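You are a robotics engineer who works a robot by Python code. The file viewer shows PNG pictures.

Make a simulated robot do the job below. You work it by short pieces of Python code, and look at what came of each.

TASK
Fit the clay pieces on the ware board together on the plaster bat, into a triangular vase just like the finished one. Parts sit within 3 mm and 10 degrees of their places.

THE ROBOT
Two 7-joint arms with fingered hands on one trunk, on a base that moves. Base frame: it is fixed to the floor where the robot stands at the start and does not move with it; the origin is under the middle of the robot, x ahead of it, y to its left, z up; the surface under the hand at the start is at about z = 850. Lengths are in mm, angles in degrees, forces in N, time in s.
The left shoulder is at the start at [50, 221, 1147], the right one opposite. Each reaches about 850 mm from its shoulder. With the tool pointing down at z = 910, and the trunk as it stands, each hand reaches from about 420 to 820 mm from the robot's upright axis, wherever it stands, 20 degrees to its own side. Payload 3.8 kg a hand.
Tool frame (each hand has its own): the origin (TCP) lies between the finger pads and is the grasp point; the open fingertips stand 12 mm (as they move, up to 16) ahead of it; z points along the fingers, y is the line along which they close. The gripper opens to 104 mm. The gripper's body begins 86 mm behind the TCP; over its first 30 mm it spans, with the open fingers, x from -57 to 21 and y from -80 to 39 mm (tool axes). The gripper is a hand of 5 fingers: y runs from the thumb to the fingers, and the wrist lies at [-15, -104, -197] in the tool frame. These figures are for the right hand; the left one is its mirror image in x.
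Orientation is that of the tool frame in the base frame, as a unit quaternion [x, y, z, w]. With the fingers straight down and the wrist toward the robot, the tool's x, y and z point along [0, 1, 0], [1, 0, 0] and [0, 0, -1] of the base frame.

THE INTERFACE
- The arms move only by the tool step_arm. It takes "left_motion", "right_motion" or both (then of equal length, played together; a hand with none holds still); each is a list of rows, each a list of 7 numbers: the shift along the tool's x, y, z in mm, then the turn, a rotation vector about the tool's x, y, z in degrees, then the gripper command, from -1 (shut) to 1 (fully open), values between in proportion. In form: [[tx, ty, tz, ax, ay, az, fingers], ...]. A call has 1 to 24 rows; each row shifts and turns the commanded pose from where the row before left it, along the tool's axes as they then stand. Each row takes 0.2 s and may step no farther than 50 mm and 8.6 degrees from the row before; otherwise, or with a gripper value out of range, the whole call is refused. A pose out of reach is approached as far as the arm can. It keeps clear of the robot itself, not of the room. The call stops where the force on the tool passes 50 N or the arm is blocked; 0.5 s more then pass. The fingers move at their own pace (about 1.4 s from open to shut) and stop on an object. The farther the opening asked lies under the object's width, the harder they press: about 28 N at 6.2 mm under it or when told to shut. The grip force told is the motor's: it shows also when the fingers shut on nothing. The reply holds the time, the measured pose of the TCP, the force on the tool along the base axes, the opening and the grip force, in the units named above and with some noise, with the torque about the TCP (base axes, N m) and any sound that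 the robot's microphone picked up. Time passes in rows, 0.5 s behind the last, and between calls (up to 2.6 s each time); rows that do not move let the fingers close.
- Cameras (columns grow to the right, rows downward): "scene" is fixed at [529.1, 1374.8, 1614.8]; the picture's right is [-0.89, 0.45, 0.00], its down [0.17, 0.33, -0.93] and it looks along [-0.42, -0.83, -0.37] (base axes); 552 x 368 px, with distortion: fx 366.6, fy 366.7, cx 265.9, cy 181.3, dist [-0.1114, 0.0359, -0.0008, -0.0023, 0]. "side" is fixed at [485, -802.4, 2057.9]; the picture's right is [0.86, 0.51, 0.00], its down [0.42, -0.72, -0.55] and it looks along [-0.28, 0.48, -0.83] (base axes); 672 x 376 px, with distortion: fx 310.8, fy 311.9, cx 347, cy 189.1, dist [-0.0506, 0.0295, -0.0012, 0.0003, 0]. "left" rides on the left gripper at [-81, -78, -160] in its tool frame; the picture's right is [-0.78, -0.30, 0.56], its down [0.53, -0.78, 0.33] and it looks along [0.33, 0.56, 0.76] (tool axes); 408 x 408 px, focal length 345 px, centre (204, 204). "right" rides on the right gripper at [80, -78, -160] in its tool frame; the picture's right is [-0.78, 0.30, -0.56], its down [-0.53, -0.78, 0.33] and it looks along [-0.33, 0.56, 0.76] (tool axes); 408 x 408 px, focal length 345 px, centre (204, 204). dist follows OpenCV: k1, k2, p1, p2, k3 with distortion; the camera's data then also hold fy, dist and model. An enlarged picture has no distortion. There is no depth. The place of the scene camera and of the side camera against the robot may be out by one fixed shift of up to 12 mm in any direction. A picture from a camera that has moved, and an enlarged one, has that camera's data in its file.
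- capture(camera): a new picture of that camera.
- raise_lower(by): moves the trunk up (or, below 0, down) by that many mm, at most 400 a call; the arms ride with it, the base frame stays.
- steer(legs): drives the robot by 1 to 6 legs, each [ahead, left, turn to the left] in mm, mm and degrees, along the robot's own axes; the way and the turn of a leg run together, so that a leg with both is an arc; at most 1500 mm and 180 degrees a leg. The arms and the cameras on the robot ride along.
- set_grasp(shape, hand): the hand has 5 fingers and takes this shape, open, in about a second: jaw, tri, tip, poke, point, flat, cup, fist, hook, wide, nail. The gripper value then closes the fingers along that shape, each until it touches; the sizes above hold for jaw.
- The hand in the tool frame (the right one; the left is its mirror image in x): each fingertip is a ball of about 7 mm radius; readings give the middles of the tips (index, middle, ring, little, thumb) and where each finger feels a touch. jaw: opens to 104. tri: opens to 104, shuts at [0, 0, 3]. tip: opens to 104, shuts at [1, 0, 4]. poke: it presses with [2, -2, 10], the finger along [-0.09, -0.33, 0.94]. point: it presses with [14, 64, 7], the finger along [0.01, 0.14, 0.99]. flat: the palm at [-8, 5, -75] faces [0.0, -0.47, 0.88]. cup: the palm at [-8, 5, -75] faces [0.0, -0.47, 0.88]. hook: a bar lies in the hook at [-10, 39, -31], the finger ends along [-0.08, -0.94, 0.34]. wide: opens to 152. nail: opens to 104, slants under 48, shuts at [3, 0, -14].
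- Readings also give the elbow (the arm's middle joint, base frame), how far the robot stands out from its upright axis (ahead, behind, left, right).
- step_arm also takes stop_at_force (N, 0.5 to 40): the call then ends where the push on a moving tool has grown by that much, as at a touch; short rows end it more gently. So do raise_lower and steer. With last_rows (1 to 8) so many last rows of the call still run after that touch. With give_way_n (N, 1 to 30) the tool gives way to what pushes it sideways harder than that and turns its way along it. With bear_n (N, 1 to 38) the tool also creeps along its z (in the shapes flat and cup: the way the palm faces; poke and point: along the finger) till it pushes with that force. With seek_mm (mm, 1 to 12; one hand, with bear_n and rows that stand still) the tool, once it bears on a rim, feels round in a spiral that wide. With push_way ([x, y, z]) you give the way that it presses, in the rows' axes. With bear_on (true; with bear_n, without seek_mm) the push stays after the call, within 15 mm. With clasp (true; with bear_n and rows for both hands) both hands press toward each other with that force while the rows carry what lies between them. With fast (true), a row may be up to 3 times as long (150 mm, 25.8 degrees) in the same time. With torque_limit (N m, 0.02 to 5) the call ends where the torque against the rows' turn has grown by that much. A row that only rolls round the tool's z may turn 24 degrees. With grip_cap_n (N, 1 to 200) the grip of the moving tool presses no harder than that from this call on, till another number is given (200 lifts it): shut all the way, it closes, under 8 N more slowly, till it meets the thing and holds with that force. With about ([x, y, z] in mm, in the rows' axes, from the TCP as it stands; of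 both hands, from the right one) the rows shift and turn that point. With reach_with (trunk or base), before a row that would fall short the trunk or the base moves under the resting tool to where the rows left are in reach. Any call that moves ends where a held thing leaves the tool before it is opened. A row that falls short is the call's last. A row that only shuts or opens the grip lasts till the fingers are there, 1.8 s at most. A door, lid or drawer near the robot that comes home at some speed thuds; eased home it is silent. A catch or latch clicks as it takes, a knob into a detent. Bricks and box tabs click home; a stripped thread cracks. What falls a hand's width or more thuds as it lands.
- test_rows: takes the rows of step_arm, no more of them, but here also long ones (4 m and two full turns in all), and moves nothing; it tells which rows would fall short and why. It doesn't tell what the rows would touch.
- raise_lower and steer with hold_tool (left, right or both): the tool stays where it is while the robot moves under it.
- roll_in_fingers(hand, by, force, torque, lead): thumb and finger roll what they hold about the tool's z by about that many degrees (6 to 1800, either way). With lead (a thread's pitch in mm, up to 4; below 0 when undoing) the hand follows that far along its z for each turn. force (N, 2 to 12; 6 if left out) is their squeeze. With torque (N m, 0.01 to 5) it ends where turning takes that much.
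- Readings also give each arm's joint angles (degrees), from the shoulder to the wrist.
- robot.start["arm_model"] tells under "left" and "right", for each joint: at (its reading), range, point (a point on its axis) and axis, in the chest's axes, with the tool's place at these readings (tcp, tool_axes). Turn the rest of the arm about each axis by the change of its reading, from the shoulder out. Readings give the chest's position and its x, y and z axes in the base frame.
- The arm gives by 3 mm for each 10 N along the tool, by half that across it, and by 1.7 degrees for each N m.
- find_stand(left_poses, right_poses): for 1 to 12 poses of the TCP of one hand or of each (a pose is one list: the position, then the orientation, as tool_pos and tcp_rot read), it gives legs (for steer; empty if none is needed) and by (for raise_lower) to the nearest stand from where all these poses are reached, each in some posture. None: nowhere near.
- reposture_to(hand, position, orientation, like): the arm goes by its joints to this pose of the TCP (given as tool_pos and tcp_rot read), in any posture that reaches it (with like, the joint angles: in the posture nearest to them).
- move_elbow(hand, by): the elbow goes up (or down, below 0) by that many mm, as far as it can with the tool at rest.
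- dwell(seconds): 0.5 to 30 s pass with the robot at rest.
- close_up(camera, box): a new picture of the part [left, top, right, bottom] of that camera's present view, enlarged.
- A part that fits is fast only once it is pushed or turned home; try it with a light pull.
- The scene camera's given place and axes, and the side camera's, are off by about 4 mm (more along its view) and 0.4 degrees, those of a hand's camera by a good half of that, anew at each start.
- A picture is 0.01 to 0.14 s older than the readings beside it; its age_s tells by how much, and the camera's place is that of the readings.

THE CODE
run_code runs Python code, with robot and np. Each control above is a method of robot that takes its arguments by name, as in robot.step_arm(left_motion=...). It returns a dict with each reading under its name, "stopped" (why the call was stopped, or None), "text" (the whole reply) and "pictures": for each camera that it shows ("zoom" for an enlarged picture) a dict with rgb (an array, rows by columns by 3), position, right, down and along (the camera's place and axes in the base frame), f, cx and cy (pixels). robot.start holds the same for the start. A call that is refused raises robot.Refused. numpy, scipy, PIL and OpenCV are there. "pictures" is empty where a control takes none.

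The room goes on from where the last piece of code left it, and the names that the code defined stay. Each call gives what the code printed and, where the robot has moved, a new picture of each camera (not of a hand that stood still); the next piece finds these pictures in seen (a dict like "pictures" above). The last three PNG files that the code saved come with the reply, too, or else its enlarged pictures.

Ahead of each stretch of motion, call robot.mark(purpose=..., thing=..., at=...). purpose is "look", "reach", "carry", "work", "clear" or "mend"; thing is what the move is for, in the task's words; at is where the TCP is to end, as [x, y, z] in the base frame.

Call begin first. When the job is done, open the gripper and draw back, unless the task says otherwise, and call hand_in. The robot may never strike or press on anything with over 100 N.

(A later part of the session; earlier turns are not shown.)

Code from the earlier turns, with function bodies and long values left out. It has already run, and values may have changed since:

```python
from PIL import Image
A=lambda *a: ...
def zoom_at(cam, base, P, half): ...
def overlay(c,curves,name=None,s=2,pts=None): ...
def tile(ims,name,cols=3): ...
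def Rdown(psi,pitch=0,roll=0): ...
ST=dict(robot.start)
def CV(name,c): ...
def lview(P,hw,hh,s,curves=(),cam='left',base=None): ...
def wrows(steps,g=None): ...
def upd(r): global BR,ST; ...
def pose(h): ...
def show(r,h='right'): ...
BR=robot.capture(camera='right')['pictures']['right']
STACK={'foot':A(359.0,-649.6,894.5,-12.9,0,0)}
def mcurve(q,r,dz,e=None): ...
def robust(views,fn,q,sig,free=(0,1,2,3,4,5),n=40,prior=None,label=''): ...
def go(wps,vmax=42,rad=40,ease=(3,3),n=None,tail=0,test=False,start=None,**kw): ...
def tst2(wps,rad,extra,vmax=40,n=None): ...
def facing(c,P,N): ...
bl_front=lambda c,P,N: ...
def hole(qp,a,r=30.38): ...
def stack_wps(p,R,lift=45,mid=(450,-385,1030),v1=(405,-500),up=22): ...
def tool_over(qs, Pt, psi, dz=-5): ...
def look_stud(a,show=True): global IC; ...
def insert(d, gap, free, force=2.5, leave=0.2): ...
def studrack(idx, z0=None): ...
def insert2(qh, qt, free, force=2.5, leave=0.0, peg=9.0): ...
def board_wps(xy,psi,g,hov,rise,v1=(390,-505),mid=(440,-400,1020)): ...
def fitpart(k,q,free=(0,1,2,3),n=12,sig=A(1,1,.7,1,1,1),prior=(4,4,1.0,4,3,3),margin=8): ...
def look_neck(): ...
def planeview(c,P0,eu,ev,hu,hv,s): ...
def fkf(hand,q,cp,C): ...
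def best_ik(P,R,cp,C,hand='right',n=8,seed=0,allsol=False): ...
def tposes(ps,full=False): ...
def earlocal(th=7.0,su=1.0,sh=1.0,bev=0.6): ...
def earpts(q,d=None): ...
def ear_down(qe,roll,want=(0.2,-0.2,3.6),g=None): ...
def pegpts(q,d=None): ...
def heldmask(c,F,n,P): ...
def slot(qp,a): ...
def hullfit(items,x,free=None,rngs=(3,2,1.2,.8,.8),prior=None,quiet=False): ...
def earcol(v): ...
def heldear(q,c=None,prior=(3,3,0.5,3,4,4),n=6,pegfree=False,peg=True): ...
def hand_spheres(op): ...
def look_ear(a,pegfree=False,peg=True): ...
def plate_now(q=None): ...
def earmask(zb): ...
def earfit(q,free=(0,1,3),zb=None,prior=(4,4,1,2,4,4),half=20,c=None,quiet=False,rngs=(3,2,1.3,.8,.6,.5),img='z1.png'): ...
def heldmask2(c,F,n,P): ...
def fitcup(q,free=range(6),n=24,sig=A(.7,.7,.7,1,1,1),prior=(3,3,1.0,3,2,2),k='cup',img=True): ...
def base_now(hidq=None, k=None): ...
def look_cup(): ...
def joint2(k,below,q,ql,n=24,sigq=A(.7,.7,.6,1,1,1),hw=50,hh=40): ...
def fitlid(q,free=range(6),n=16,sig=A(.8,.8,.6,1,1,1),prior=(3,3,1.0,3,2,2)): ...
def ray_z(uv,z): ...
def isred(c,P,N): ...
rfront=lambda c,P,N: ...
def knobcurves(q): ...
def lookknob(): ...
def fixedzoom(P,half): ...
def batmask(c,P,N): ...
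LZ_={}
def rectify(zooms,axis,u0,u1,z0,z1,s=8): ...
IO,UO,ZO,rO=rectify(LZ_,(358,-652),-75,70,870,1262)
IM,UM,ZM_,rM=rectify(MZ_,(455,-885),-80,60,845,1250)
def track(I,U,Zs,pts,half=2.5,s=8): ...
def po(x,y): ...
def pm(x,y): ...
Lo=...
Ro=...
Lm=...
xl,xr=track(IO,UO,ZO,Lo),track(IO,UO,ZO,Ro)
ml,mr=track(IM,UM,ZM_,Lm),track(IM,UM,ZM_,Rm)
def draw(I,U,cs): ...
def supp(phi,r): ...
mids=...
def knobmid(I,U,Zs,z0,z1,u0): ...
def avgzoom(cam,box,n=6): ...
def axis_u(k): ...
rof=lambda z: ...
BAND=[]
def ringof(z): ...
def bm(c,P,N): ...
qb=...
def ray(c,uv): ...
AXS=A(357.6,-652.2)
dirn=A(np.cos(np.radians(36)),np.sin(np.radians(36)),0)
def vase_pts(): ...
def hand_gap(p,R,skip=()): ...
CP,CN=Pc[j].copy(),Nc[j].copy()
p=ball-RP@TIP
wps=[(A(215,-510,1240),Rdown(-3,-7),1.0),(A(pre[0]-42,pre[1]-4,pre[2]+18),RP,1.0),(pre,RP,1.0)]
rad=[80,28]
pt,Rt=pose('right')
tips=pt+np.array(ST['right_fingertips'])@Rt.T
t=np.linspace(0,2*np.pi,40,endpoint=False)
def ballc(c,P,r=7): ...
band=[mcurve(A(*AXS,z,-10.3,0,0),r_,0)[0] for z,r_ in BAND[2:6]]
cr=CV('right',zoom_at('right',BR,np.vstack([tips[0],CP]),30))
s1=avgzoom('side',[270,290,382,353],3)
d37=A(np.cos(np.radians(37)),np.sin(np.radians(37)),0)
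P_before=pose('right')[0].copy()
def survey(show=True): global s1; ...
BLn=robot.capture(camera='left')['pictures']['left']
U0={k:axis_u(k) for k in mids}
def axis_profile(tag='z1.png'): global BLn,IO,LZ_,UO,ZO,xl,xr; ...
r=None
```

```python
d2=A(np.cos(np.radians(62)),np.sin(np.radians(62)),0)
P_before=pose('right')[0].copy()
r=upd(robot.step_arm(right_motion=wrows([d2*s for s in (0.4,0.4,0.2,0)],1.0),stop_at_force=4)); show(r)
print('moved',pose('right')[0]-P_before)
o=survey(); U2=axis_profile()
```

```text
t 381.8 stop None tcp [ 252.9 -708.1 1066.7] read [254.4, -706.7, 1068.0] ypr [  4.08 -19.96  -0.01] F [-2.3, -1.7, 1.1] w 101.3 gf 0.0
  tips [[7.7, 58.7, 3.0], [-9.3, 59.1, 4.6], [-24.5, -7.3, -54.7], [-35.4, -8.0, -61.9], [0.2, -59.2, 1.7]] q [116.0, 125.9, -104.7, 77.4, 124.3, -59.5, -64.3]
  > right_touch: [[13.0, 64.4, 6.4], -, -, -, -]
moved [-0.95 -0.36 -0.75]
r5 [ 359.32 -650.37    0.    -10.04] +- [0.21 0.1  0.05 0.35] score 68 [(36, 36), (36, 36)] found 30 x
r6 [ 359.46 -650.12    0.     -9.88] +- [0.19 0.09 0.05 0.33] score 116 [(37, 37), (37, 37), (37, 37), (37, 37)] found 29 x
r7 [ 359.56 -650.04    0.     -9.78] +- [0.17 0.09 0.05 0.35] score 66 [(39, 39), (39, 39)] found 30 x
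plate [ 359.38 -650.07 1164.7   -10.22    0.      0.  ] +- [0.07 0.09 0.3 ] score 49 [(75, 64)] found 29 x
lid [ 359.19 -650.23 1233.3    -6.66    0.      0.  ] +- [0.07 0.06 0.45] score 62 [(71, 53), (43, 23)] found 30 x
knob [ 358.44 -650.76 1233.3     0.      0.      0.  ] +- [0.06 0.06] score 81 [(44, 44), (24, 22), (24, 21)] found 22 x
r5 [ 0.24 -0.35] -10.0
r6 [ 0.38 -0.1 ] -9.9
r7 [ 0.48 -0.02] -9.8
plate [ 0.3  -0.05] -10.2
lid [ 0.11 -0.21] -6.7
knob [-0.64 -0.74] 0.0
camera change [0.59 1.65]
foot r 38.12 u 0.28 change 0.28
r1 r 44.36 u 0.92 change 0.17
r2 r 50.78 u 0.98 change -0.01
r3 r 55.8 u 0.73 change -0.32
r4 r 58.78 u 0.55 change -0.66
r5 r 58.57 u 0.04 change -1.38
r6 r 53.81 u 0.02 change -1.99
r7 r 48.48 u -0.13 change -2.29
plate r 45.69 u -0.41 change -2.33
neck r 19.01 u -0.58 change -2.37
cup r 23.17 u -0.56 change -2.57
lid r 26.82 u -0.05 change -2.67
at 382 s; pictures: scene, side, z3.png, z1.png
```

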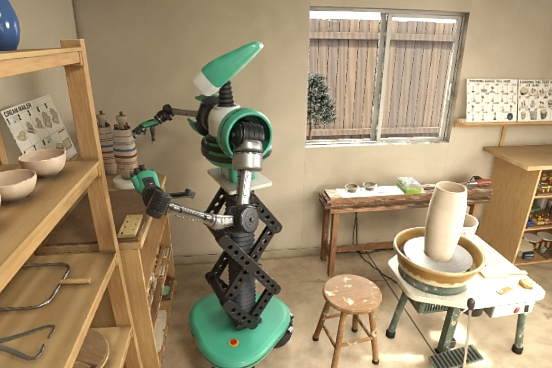

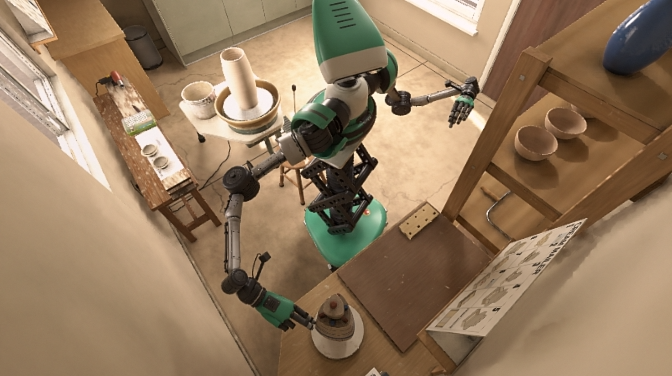

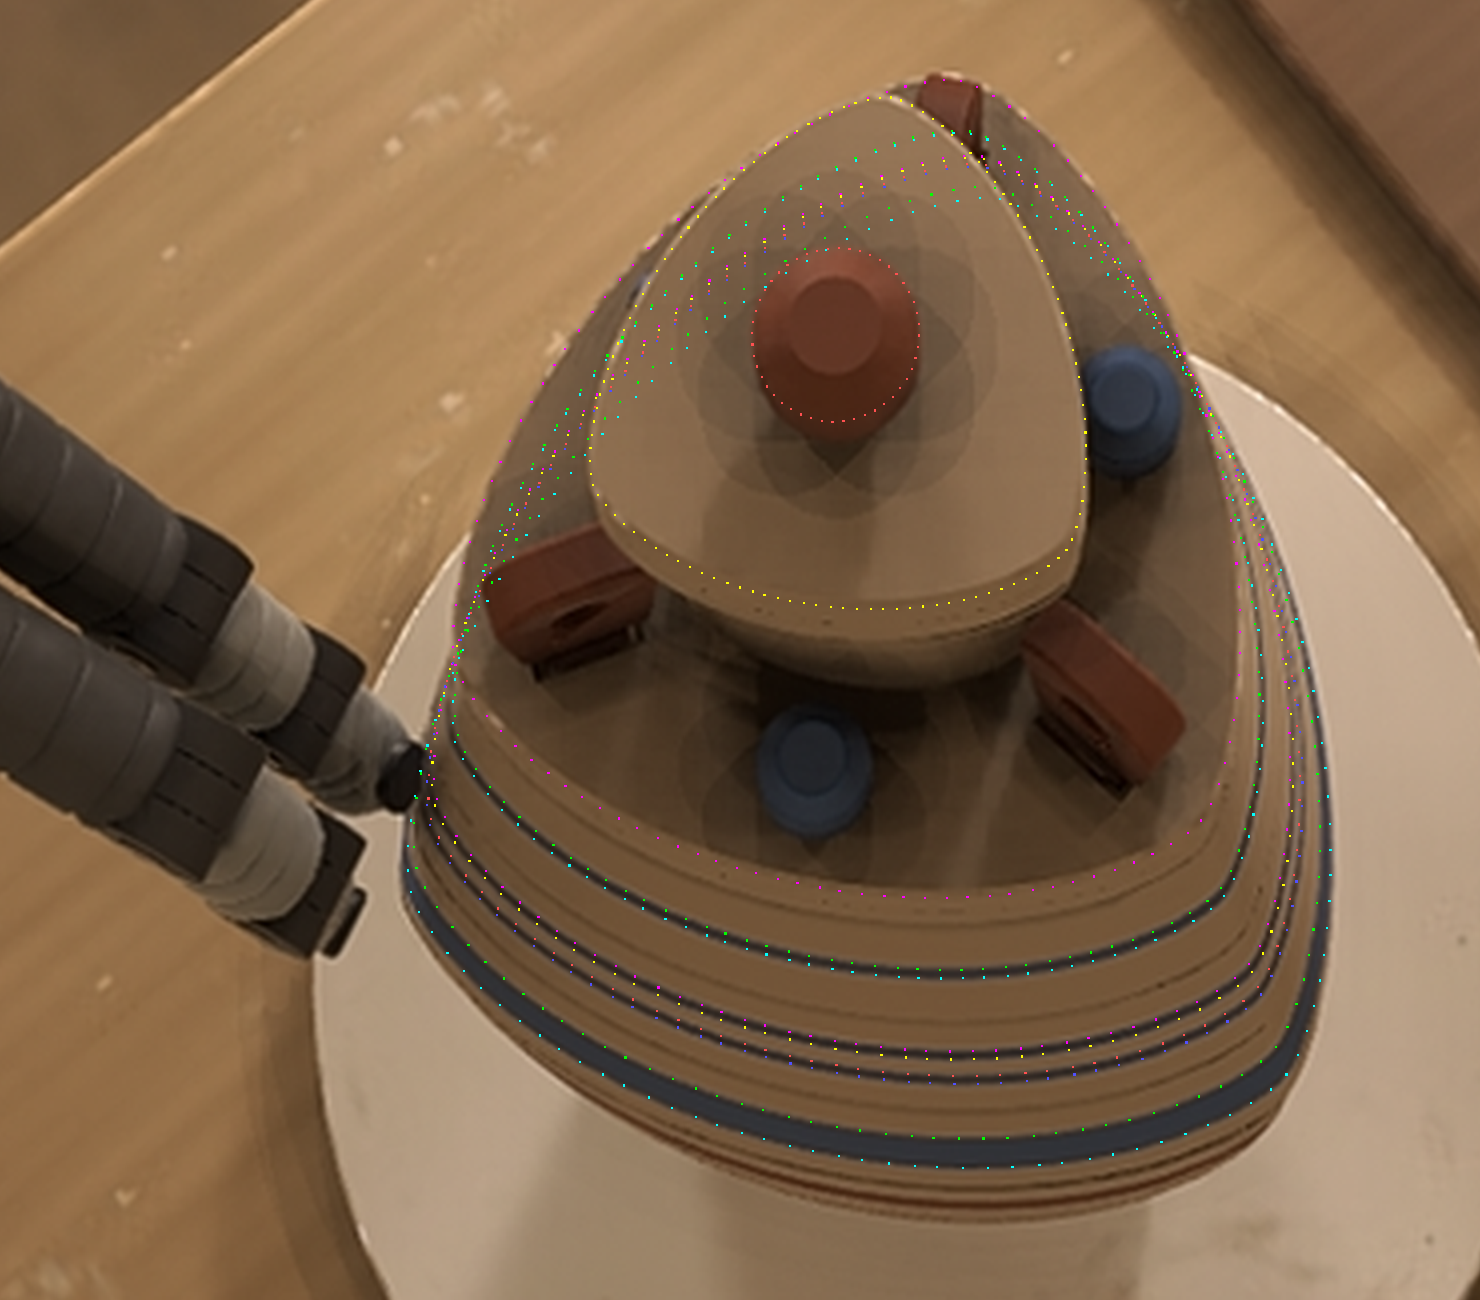

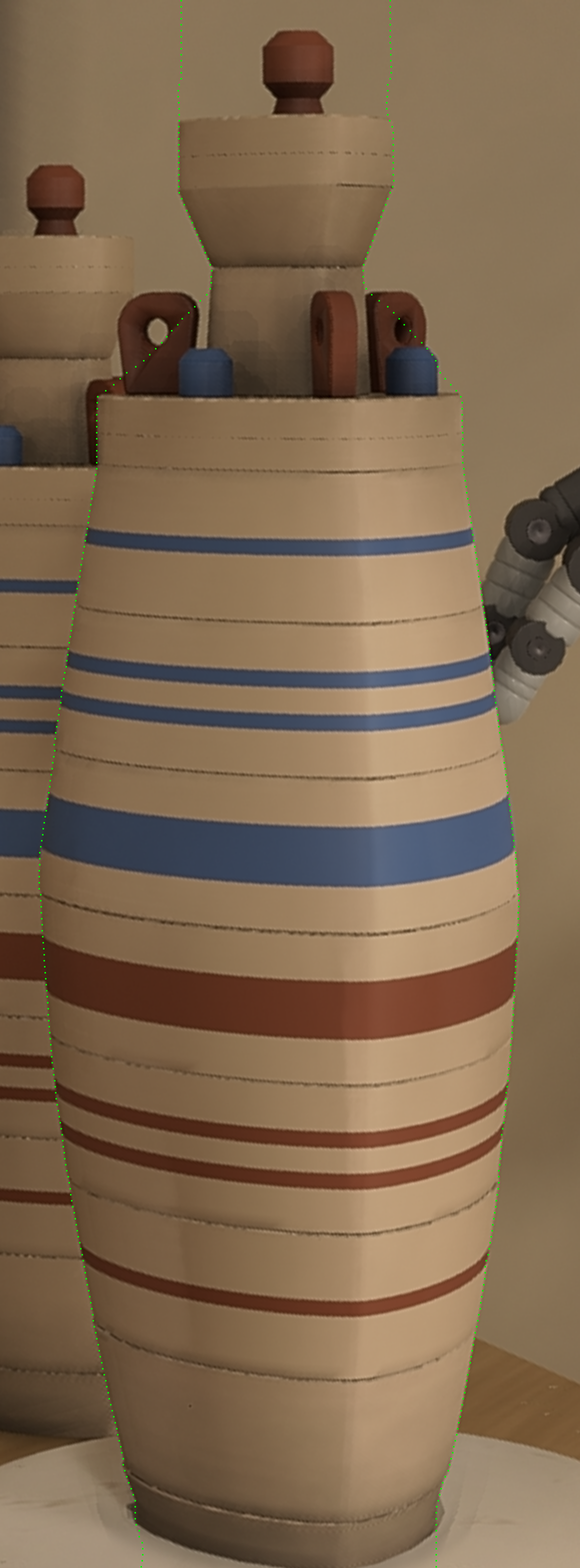

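```python
pt,Rt=pose('right'); FIN=pt-d37*30+A(-60,10,35)
robot.mark(purpose='clear',thing='vase',at=FIN.round(1).tolist())
r=upd(robot.step_arm(right_motion=wrows([-d37*s for s in (0.8,1.2,2,3.5,4.5)],1.0))); show(r)
o=survey(); U3=axis_profile()
```

```text
t 383.2 stop None tcp [ 244.8 -712.3 1067.4] read [245.9, -714.2, 1068.7] ypr [  4.28 -19.89   0.03] F [0.5, -0.4, 0.1] w 103.3 gf 0.0
  tips [[8.4, 58.6, 3.0], [-9.3, 59.1, 4.6], [-24.5, -7.3, -54.7], [-35.4, -8.0, -61.9], [0.2, -59.2, 1.7]] q [116.2, 125.7, -104.2, 75.3, 124.7, -61.3, -65.7]
r5 [ 358.95 -650.62    0.     -9.99] +- [0.21 0.1  0.05 0.34] score 68 [(36, 36), (36, 36)] found 30 x
r6 [ 359.01 -650.41    0.     -9.81] +- [0.19 0.09 0.05 0.33] score 116 [(37, 37), (37, 37), (37, 37), (37, 37)] found 30 x
r7 [ 359.02 -650.38    0.     -9.71] +- [0.17 0.09 0.05 0.34] score 66 [(39, 39), (39, 39)] found 30 x
plate [ 358.76 -650.43 1164.7   -10.02    0.      0.  ] +- [0.07 0.08 0.27] score 56 [(75, 72)] found 30 x
lid [ 358.36 -650.66 1233.3    -6.52    0.      0.  ] +- [0.07 0.06 0.46] score 61 [(71, 56), (43, 22)] found 30 x
knob [ 357.63 -651.26 1233.3     0.      0.      0.  ] +- [0.06 0.06] score 82 [(45, 45), (24, 23), (24, 20)] found 23 x
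r5 [-0.13 -0.6 ] -10.0
r6 [-0.07 -0.39] -9.8
r7 [-0.06 -0.36] -9.7
plate [-0.32 -0.42] -10.0
lid [-0.72 -0.64] -6.5
knob [-1.45 -1.24] 0.0
camera change [0.35 1.36]
foot r 38.12 u 0.25 change 0.25
r1 r 44.33 u 0.94 change 0.19
r2 r 50.75 u 1.06 change 0.08
r3 r 55.8 u 0.89 change -0.15
r4 r 59.06 u 0.73 change -0.48
r5 r 58.57 u 0.37 change -1.05
r6 r 53.8 u 0.43 change -1.58
r7 r 48.45 u 0.38 change -1.78
plate r 45.69 u 0.16 change -1.76
neck r 19.01 u 0.16 change -1.64
cup r 23.1 u 0.17 change -1.84
lid r 26.86 u 0.75 change -1.87
at 383 s; pictures: scene, right, side, z3.png, z1.png
```

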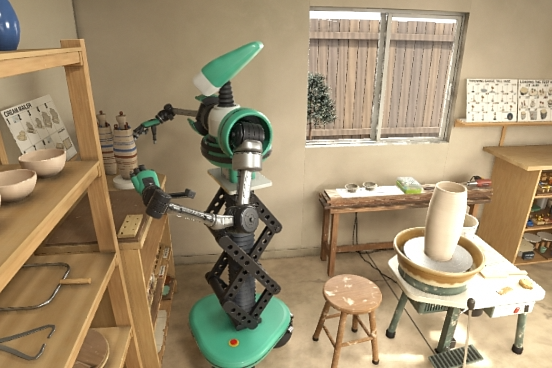

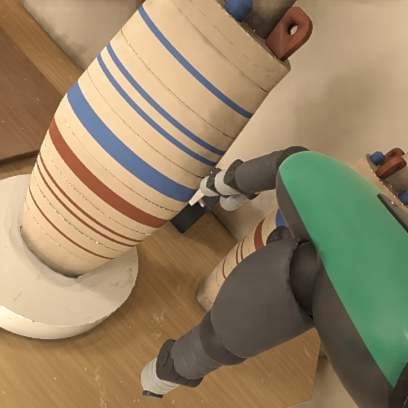

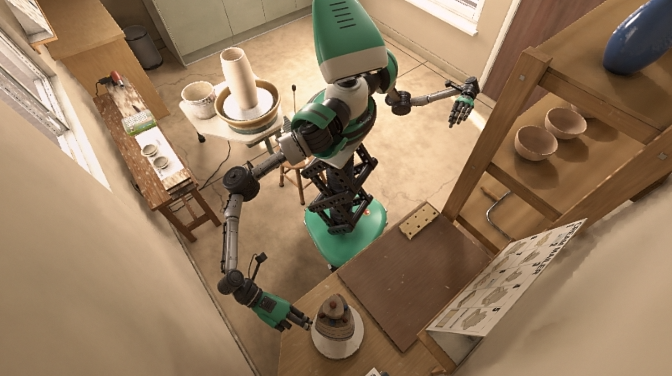

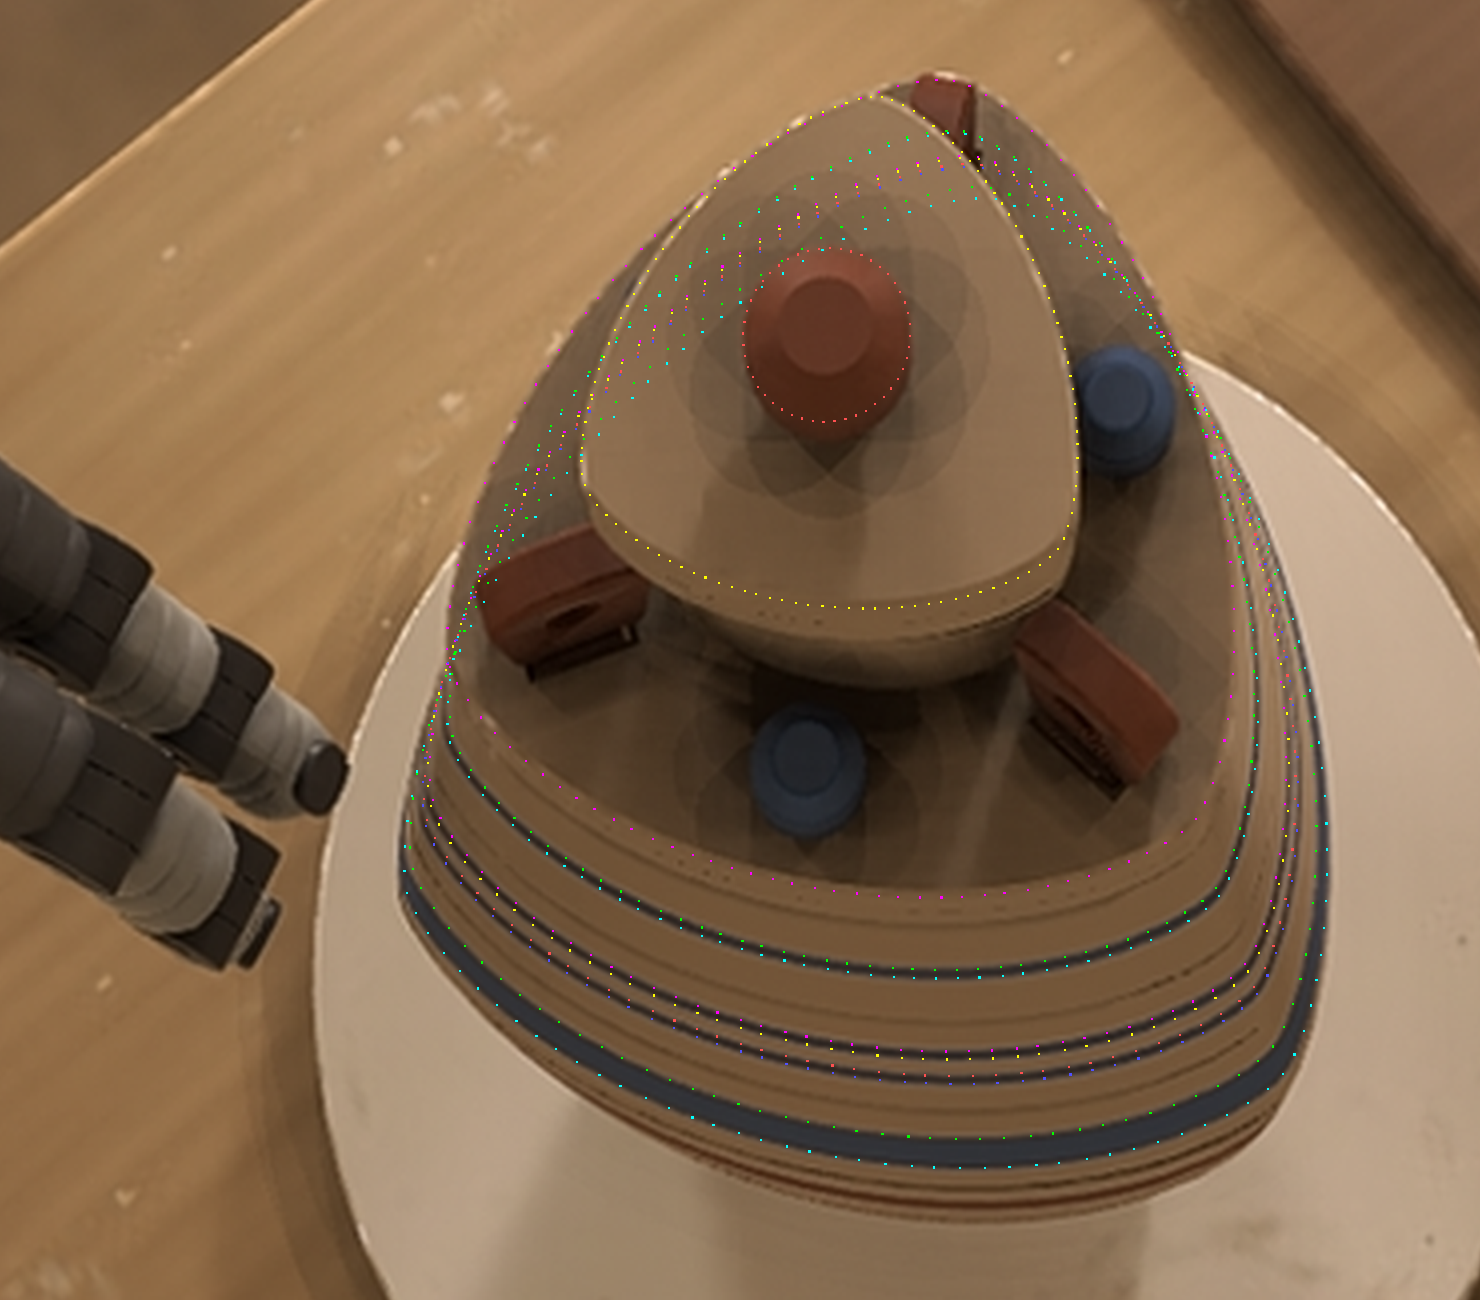

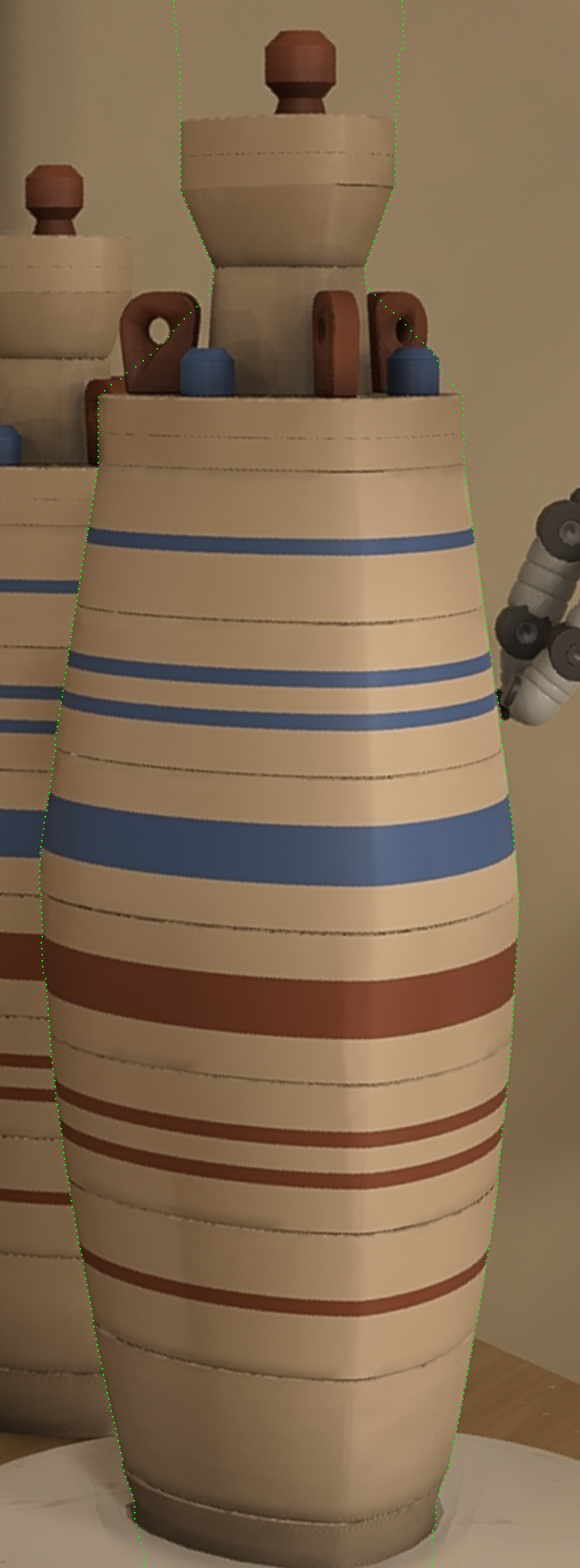

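```python
pt,Rt=pose('right')
wps=[(pt+A(-40,-8,4),Rt,1.0),(A(150,-680,1110),Rdown(-4,-16),1.0)]; rad=[25]
m,t,_=tst2(wps,rad,[],vmax=30); print(m,t); assert t.startswith('every')
robot.mark(purpose='clear',thing='vase',at=[150,-680,1110])
r=go(wps,vmax=30,rad=rad)
print('gap to vase',hand_gap(*pose('right')).min().round())
BLn=robot.capture(camera='left')['pictures']['left']
lview(A(385,-652,1195),95,70,8,base=BLn).save('z1.png')
lview(A(375,-652,1060),130,215,3.2,base=BLn).save('z2.png')
z=robot.close_up(camera='side',box=[270,170,560,376])['pictures']['zoom']; Image.fromarray(z['rgb']).resize((1344,int(1344*z['rgb'].shape[0]/z['rgb'].shape[1])),Image.LANCZOS).save('z3.png')
```

```text
7 every row is in reach
t 385.1 stop None tcp [ 150.7 -681.6 1110. ] read [150.9, -681.2, 1110.1] ypr [ -3.73 -16.05  -0.08] F [0.5, 0.9, 0.5] w 103.3 gf 0.0
  tips [[8.4, 58.6, 3.0], [-9.3, 59.1, 4.6], [-24.5, -7.3, -54.7], [-35.4, -8.0, -61.9], [0.2, -59.2, 1.7]] q [105.2, 143.6, -90.6, 94.4, 120.0, -62.4, -53.5]
gap to vase 98.0
at 385 s; pictures: scene, right, side, z1.png, z2.png, z3.png
```

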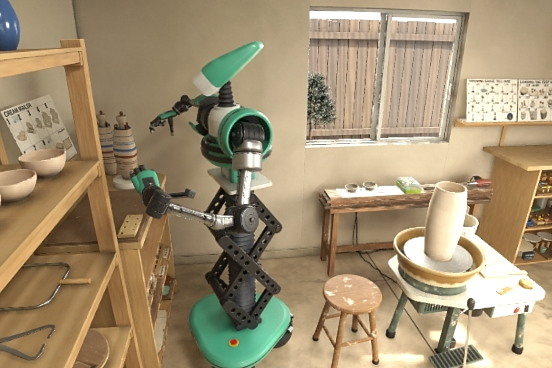

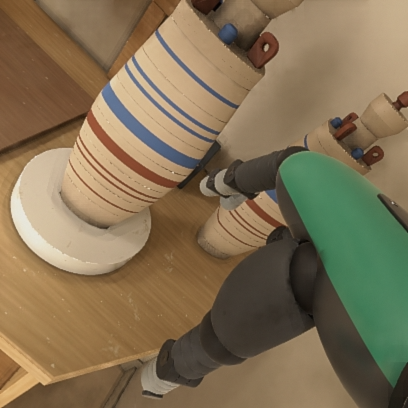

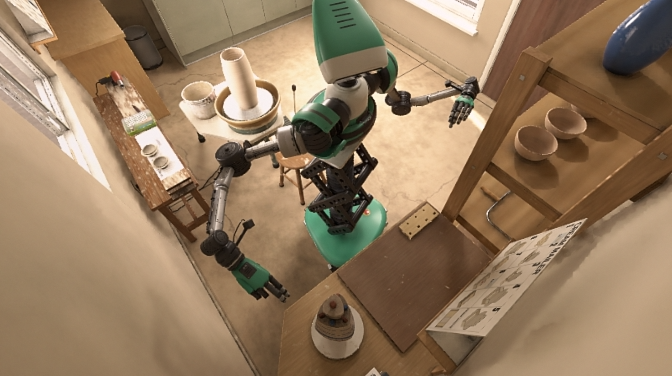

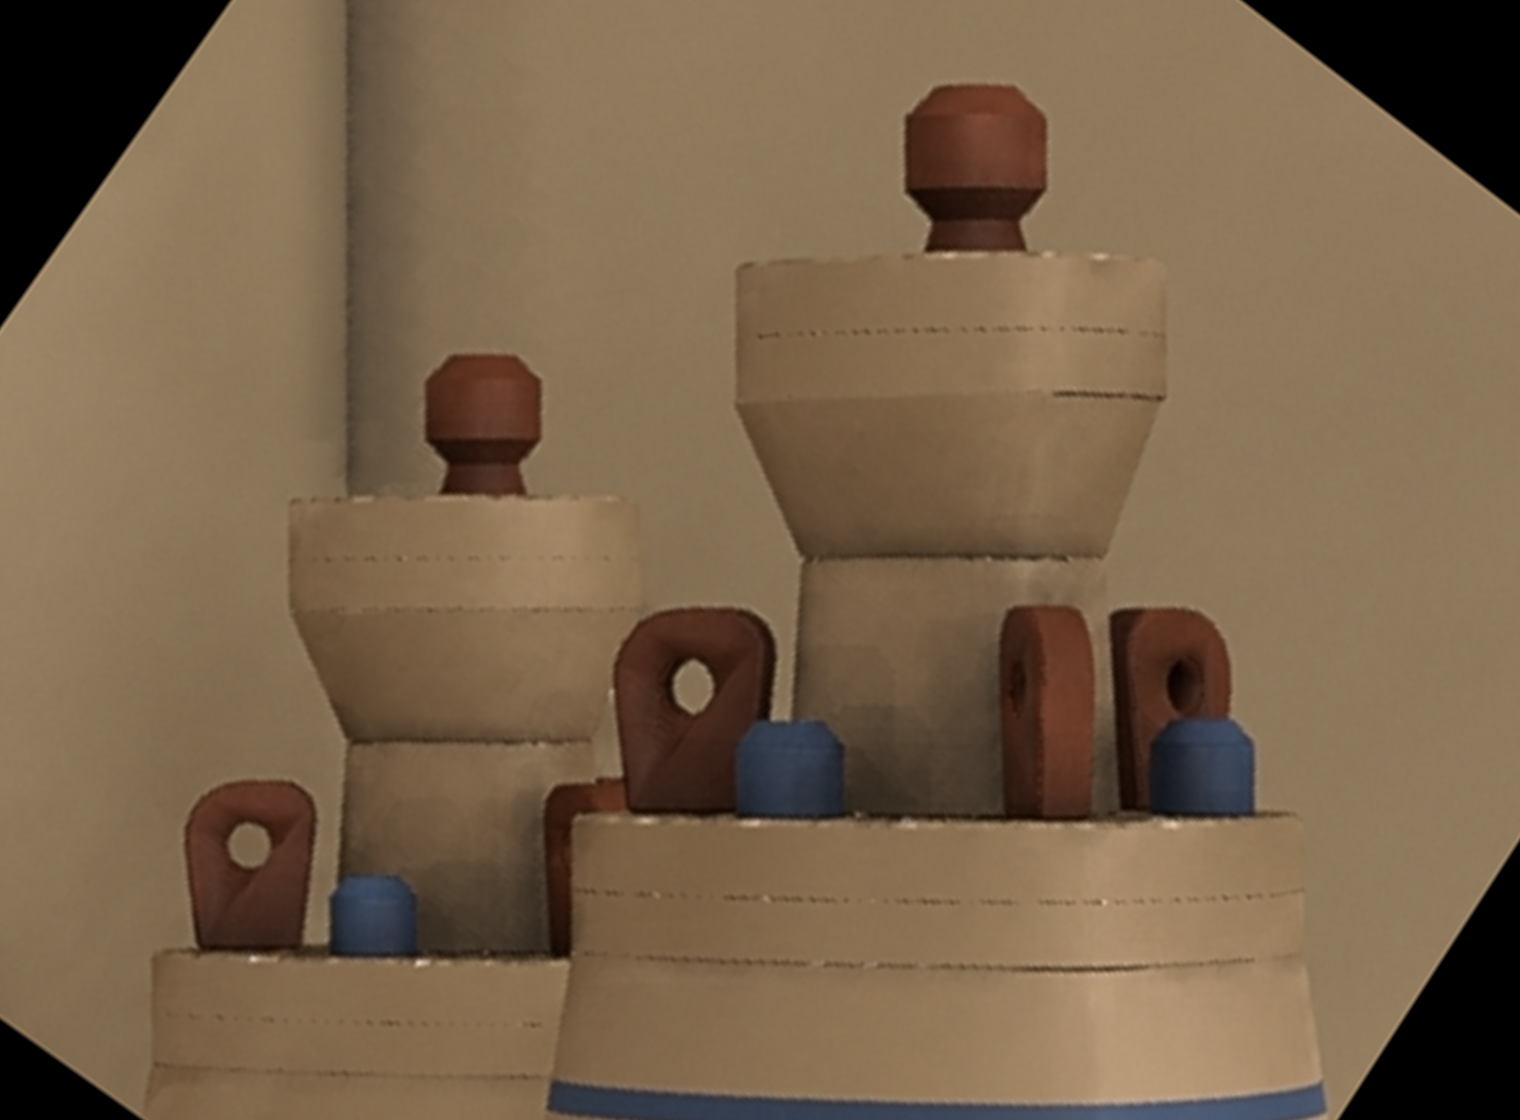

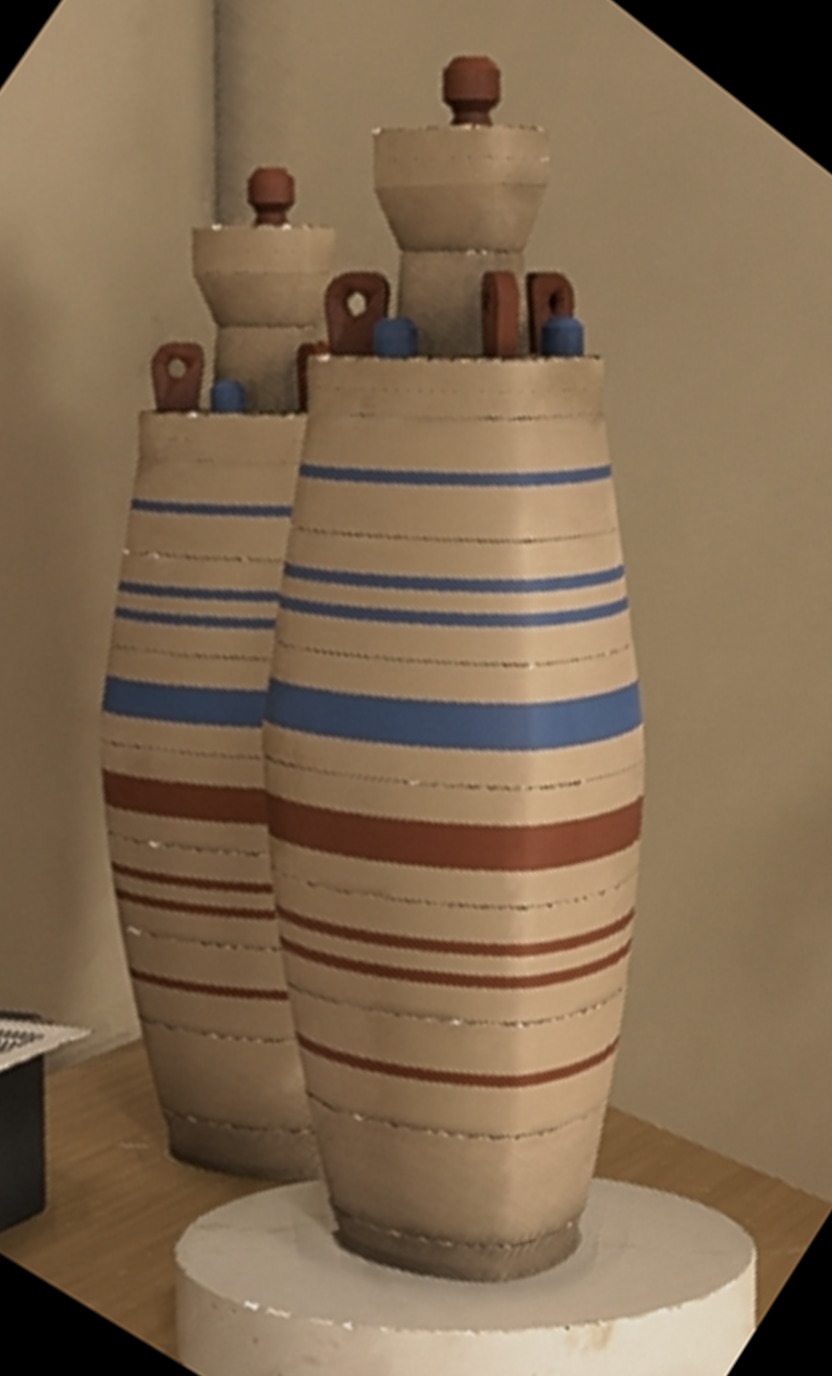

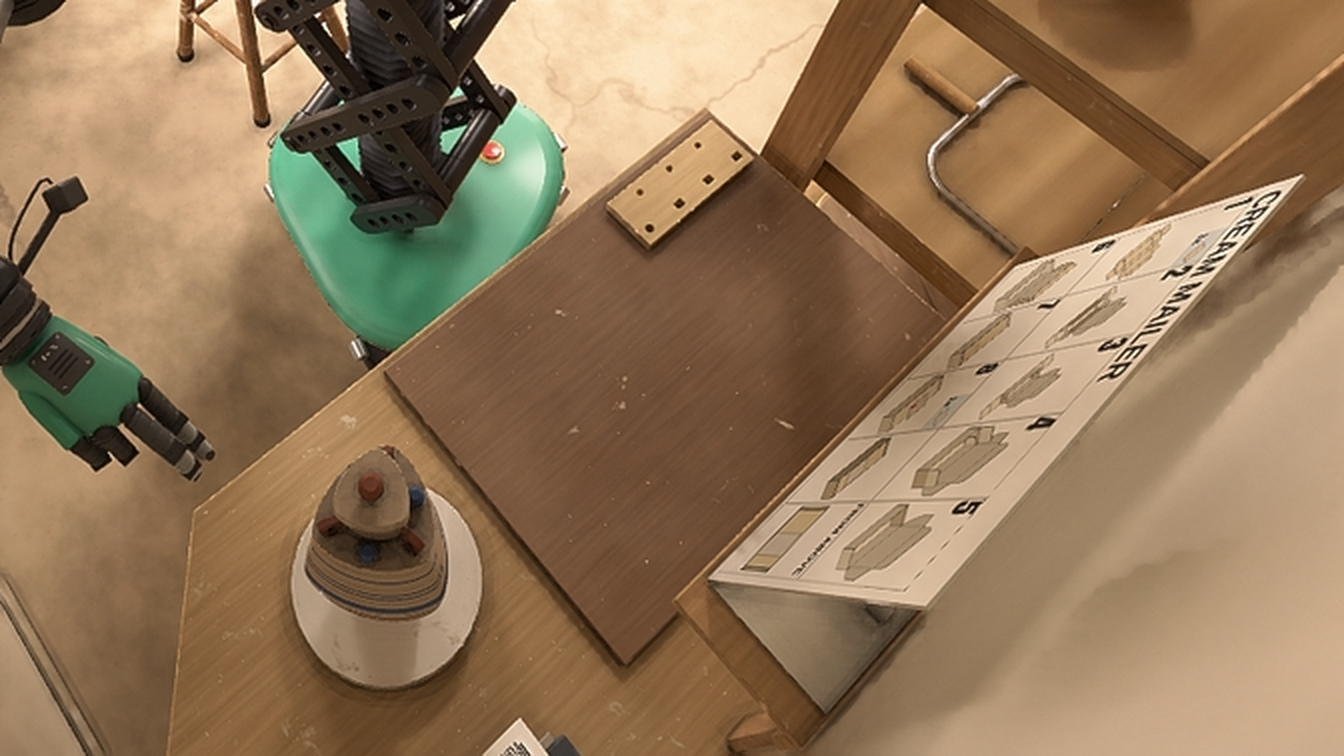

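```python
a=robot.close_up(camera='right',box=[290,75,408,193])['pictures']['zoom']; b=robot.close_up(camera='right',box=[170,0,310,140])['pictures']['zoom']
tile([Image.fromarray(a['rgb']).resize((816,816),Image.LANCZOS),Image.fromarray(b['rgb']).resize((816,816),Image.LANCZOS)],'z1.png')
o=survey()
```

```text
r5 [ 358.95 -650.62    0.     -9.99] +- [0.21 0.1  0.05 0.34] score 68 [(36, 36), (36, 36)] found 30 x
r6 [ 359.01 -650.41    0.     -9.82] +- [0.19 0.09 0.05 0.33] score 116 [(37, 37), (37, 37), (37, 37), (37, 37)] found 30 x
r7 [ 359.03 -650.38    0.     -9.71] +- [0.17 0.09 0.05 0.34] score 66 [(39, 39), (39, 39)] found 30 x
plate [ 358.77 -650.44 1164.7   -10.      0.      0.  ] +- [0.07 0.08 0.28] score 55 [(75, 71)] found 30 x
lid [ 358.36 -650.66 1233.3    -6.59    0.      0.  ] +- [0.07 0.06 0.46] score 62 [(71, 56), (43, 22)] found 30 x
knob [ 357.63 -651.26 1233.3     0.      0.      0.  ] +- [0.06 0.05] score 82 [(45, 45), (24, 23), (24, 20)] found 23 x
r5 [-0.13 -0.6 ] -10.0
r6 [-0.07 -0.39] -9.8
r7 [-0.06 -0.36] -9.7
plate [-0.31 -0.42] -10.0
lid [-0.72 -0.64] -6.6
knob [-1.45 -1.24] 0.0
at 385 s; pictures: z1.png, z3.png
```

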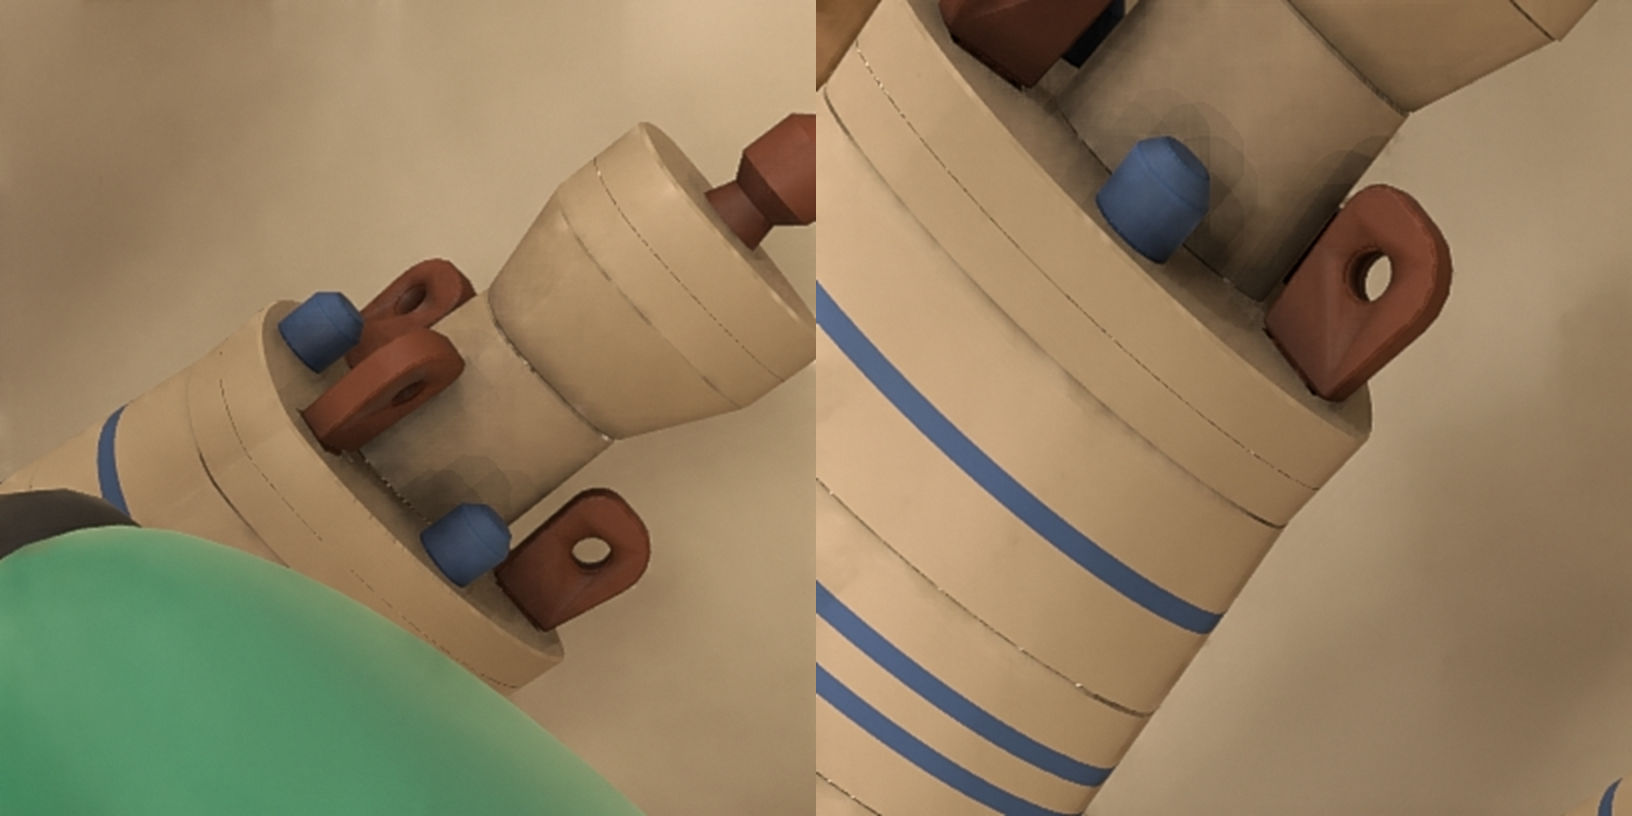

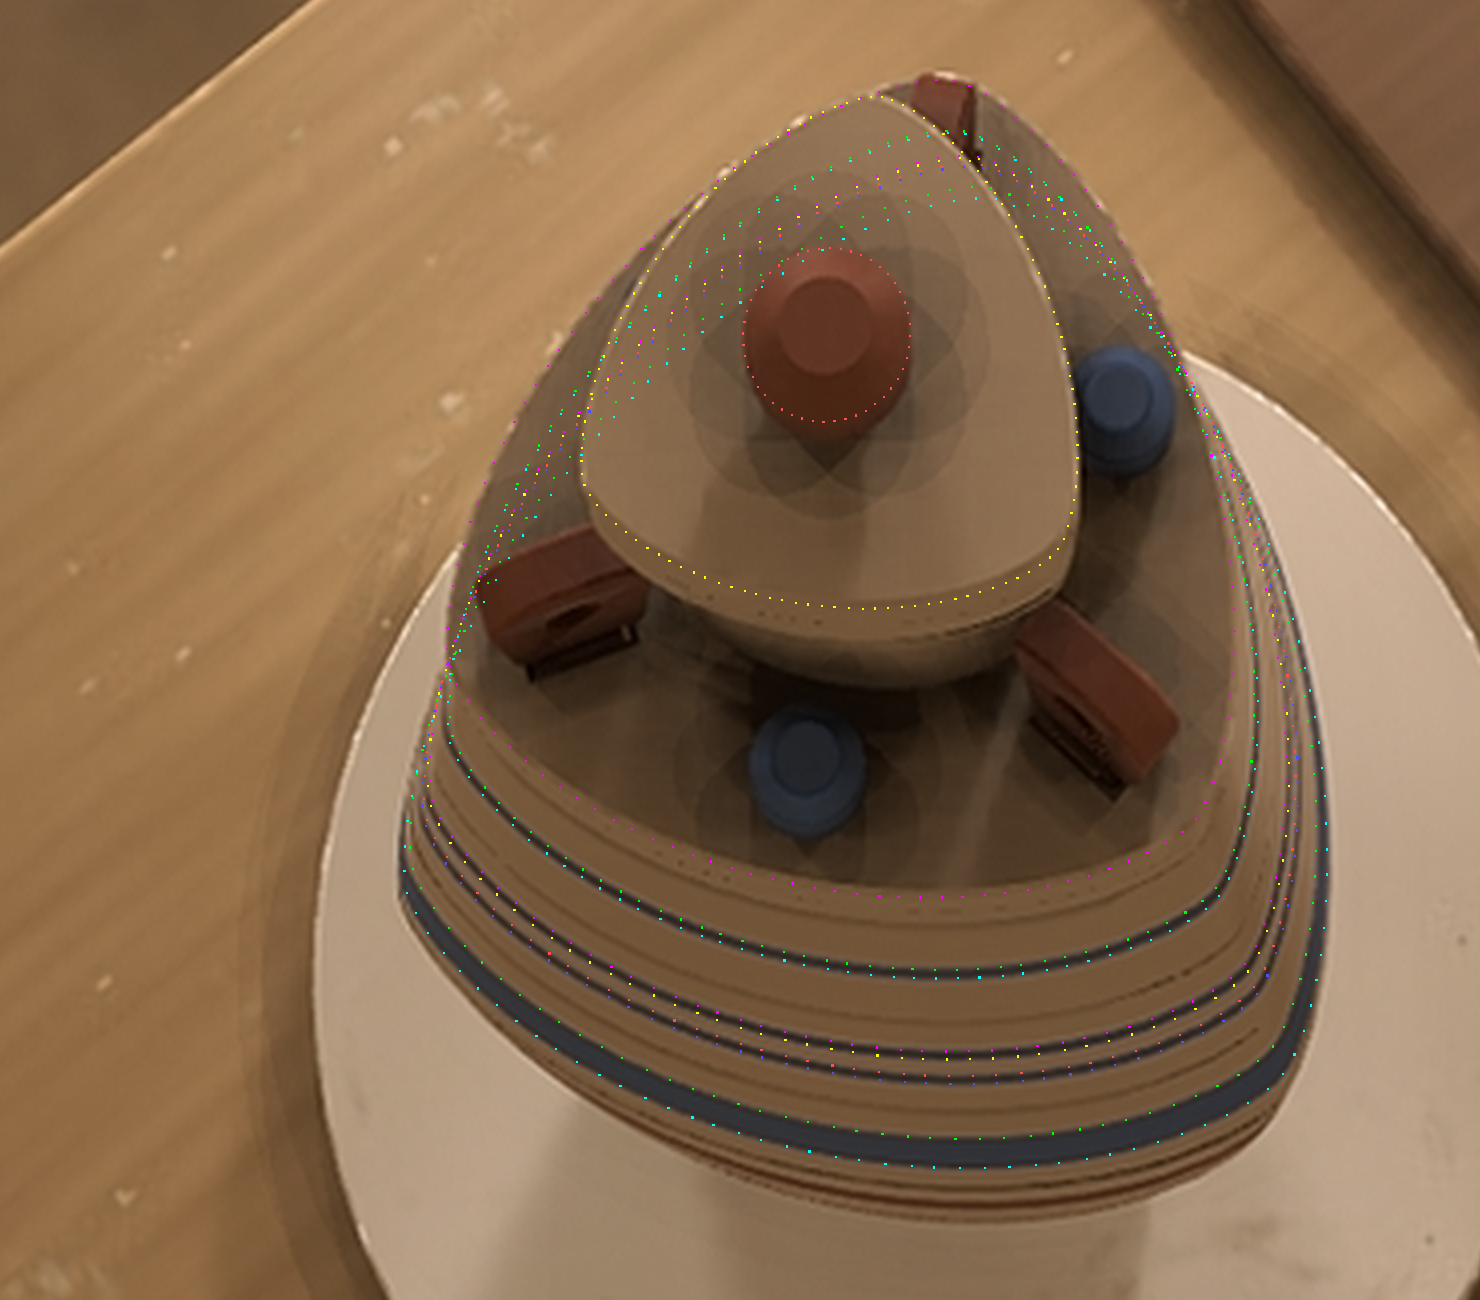

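Request:
hand_in()

```text
Handed in.
```

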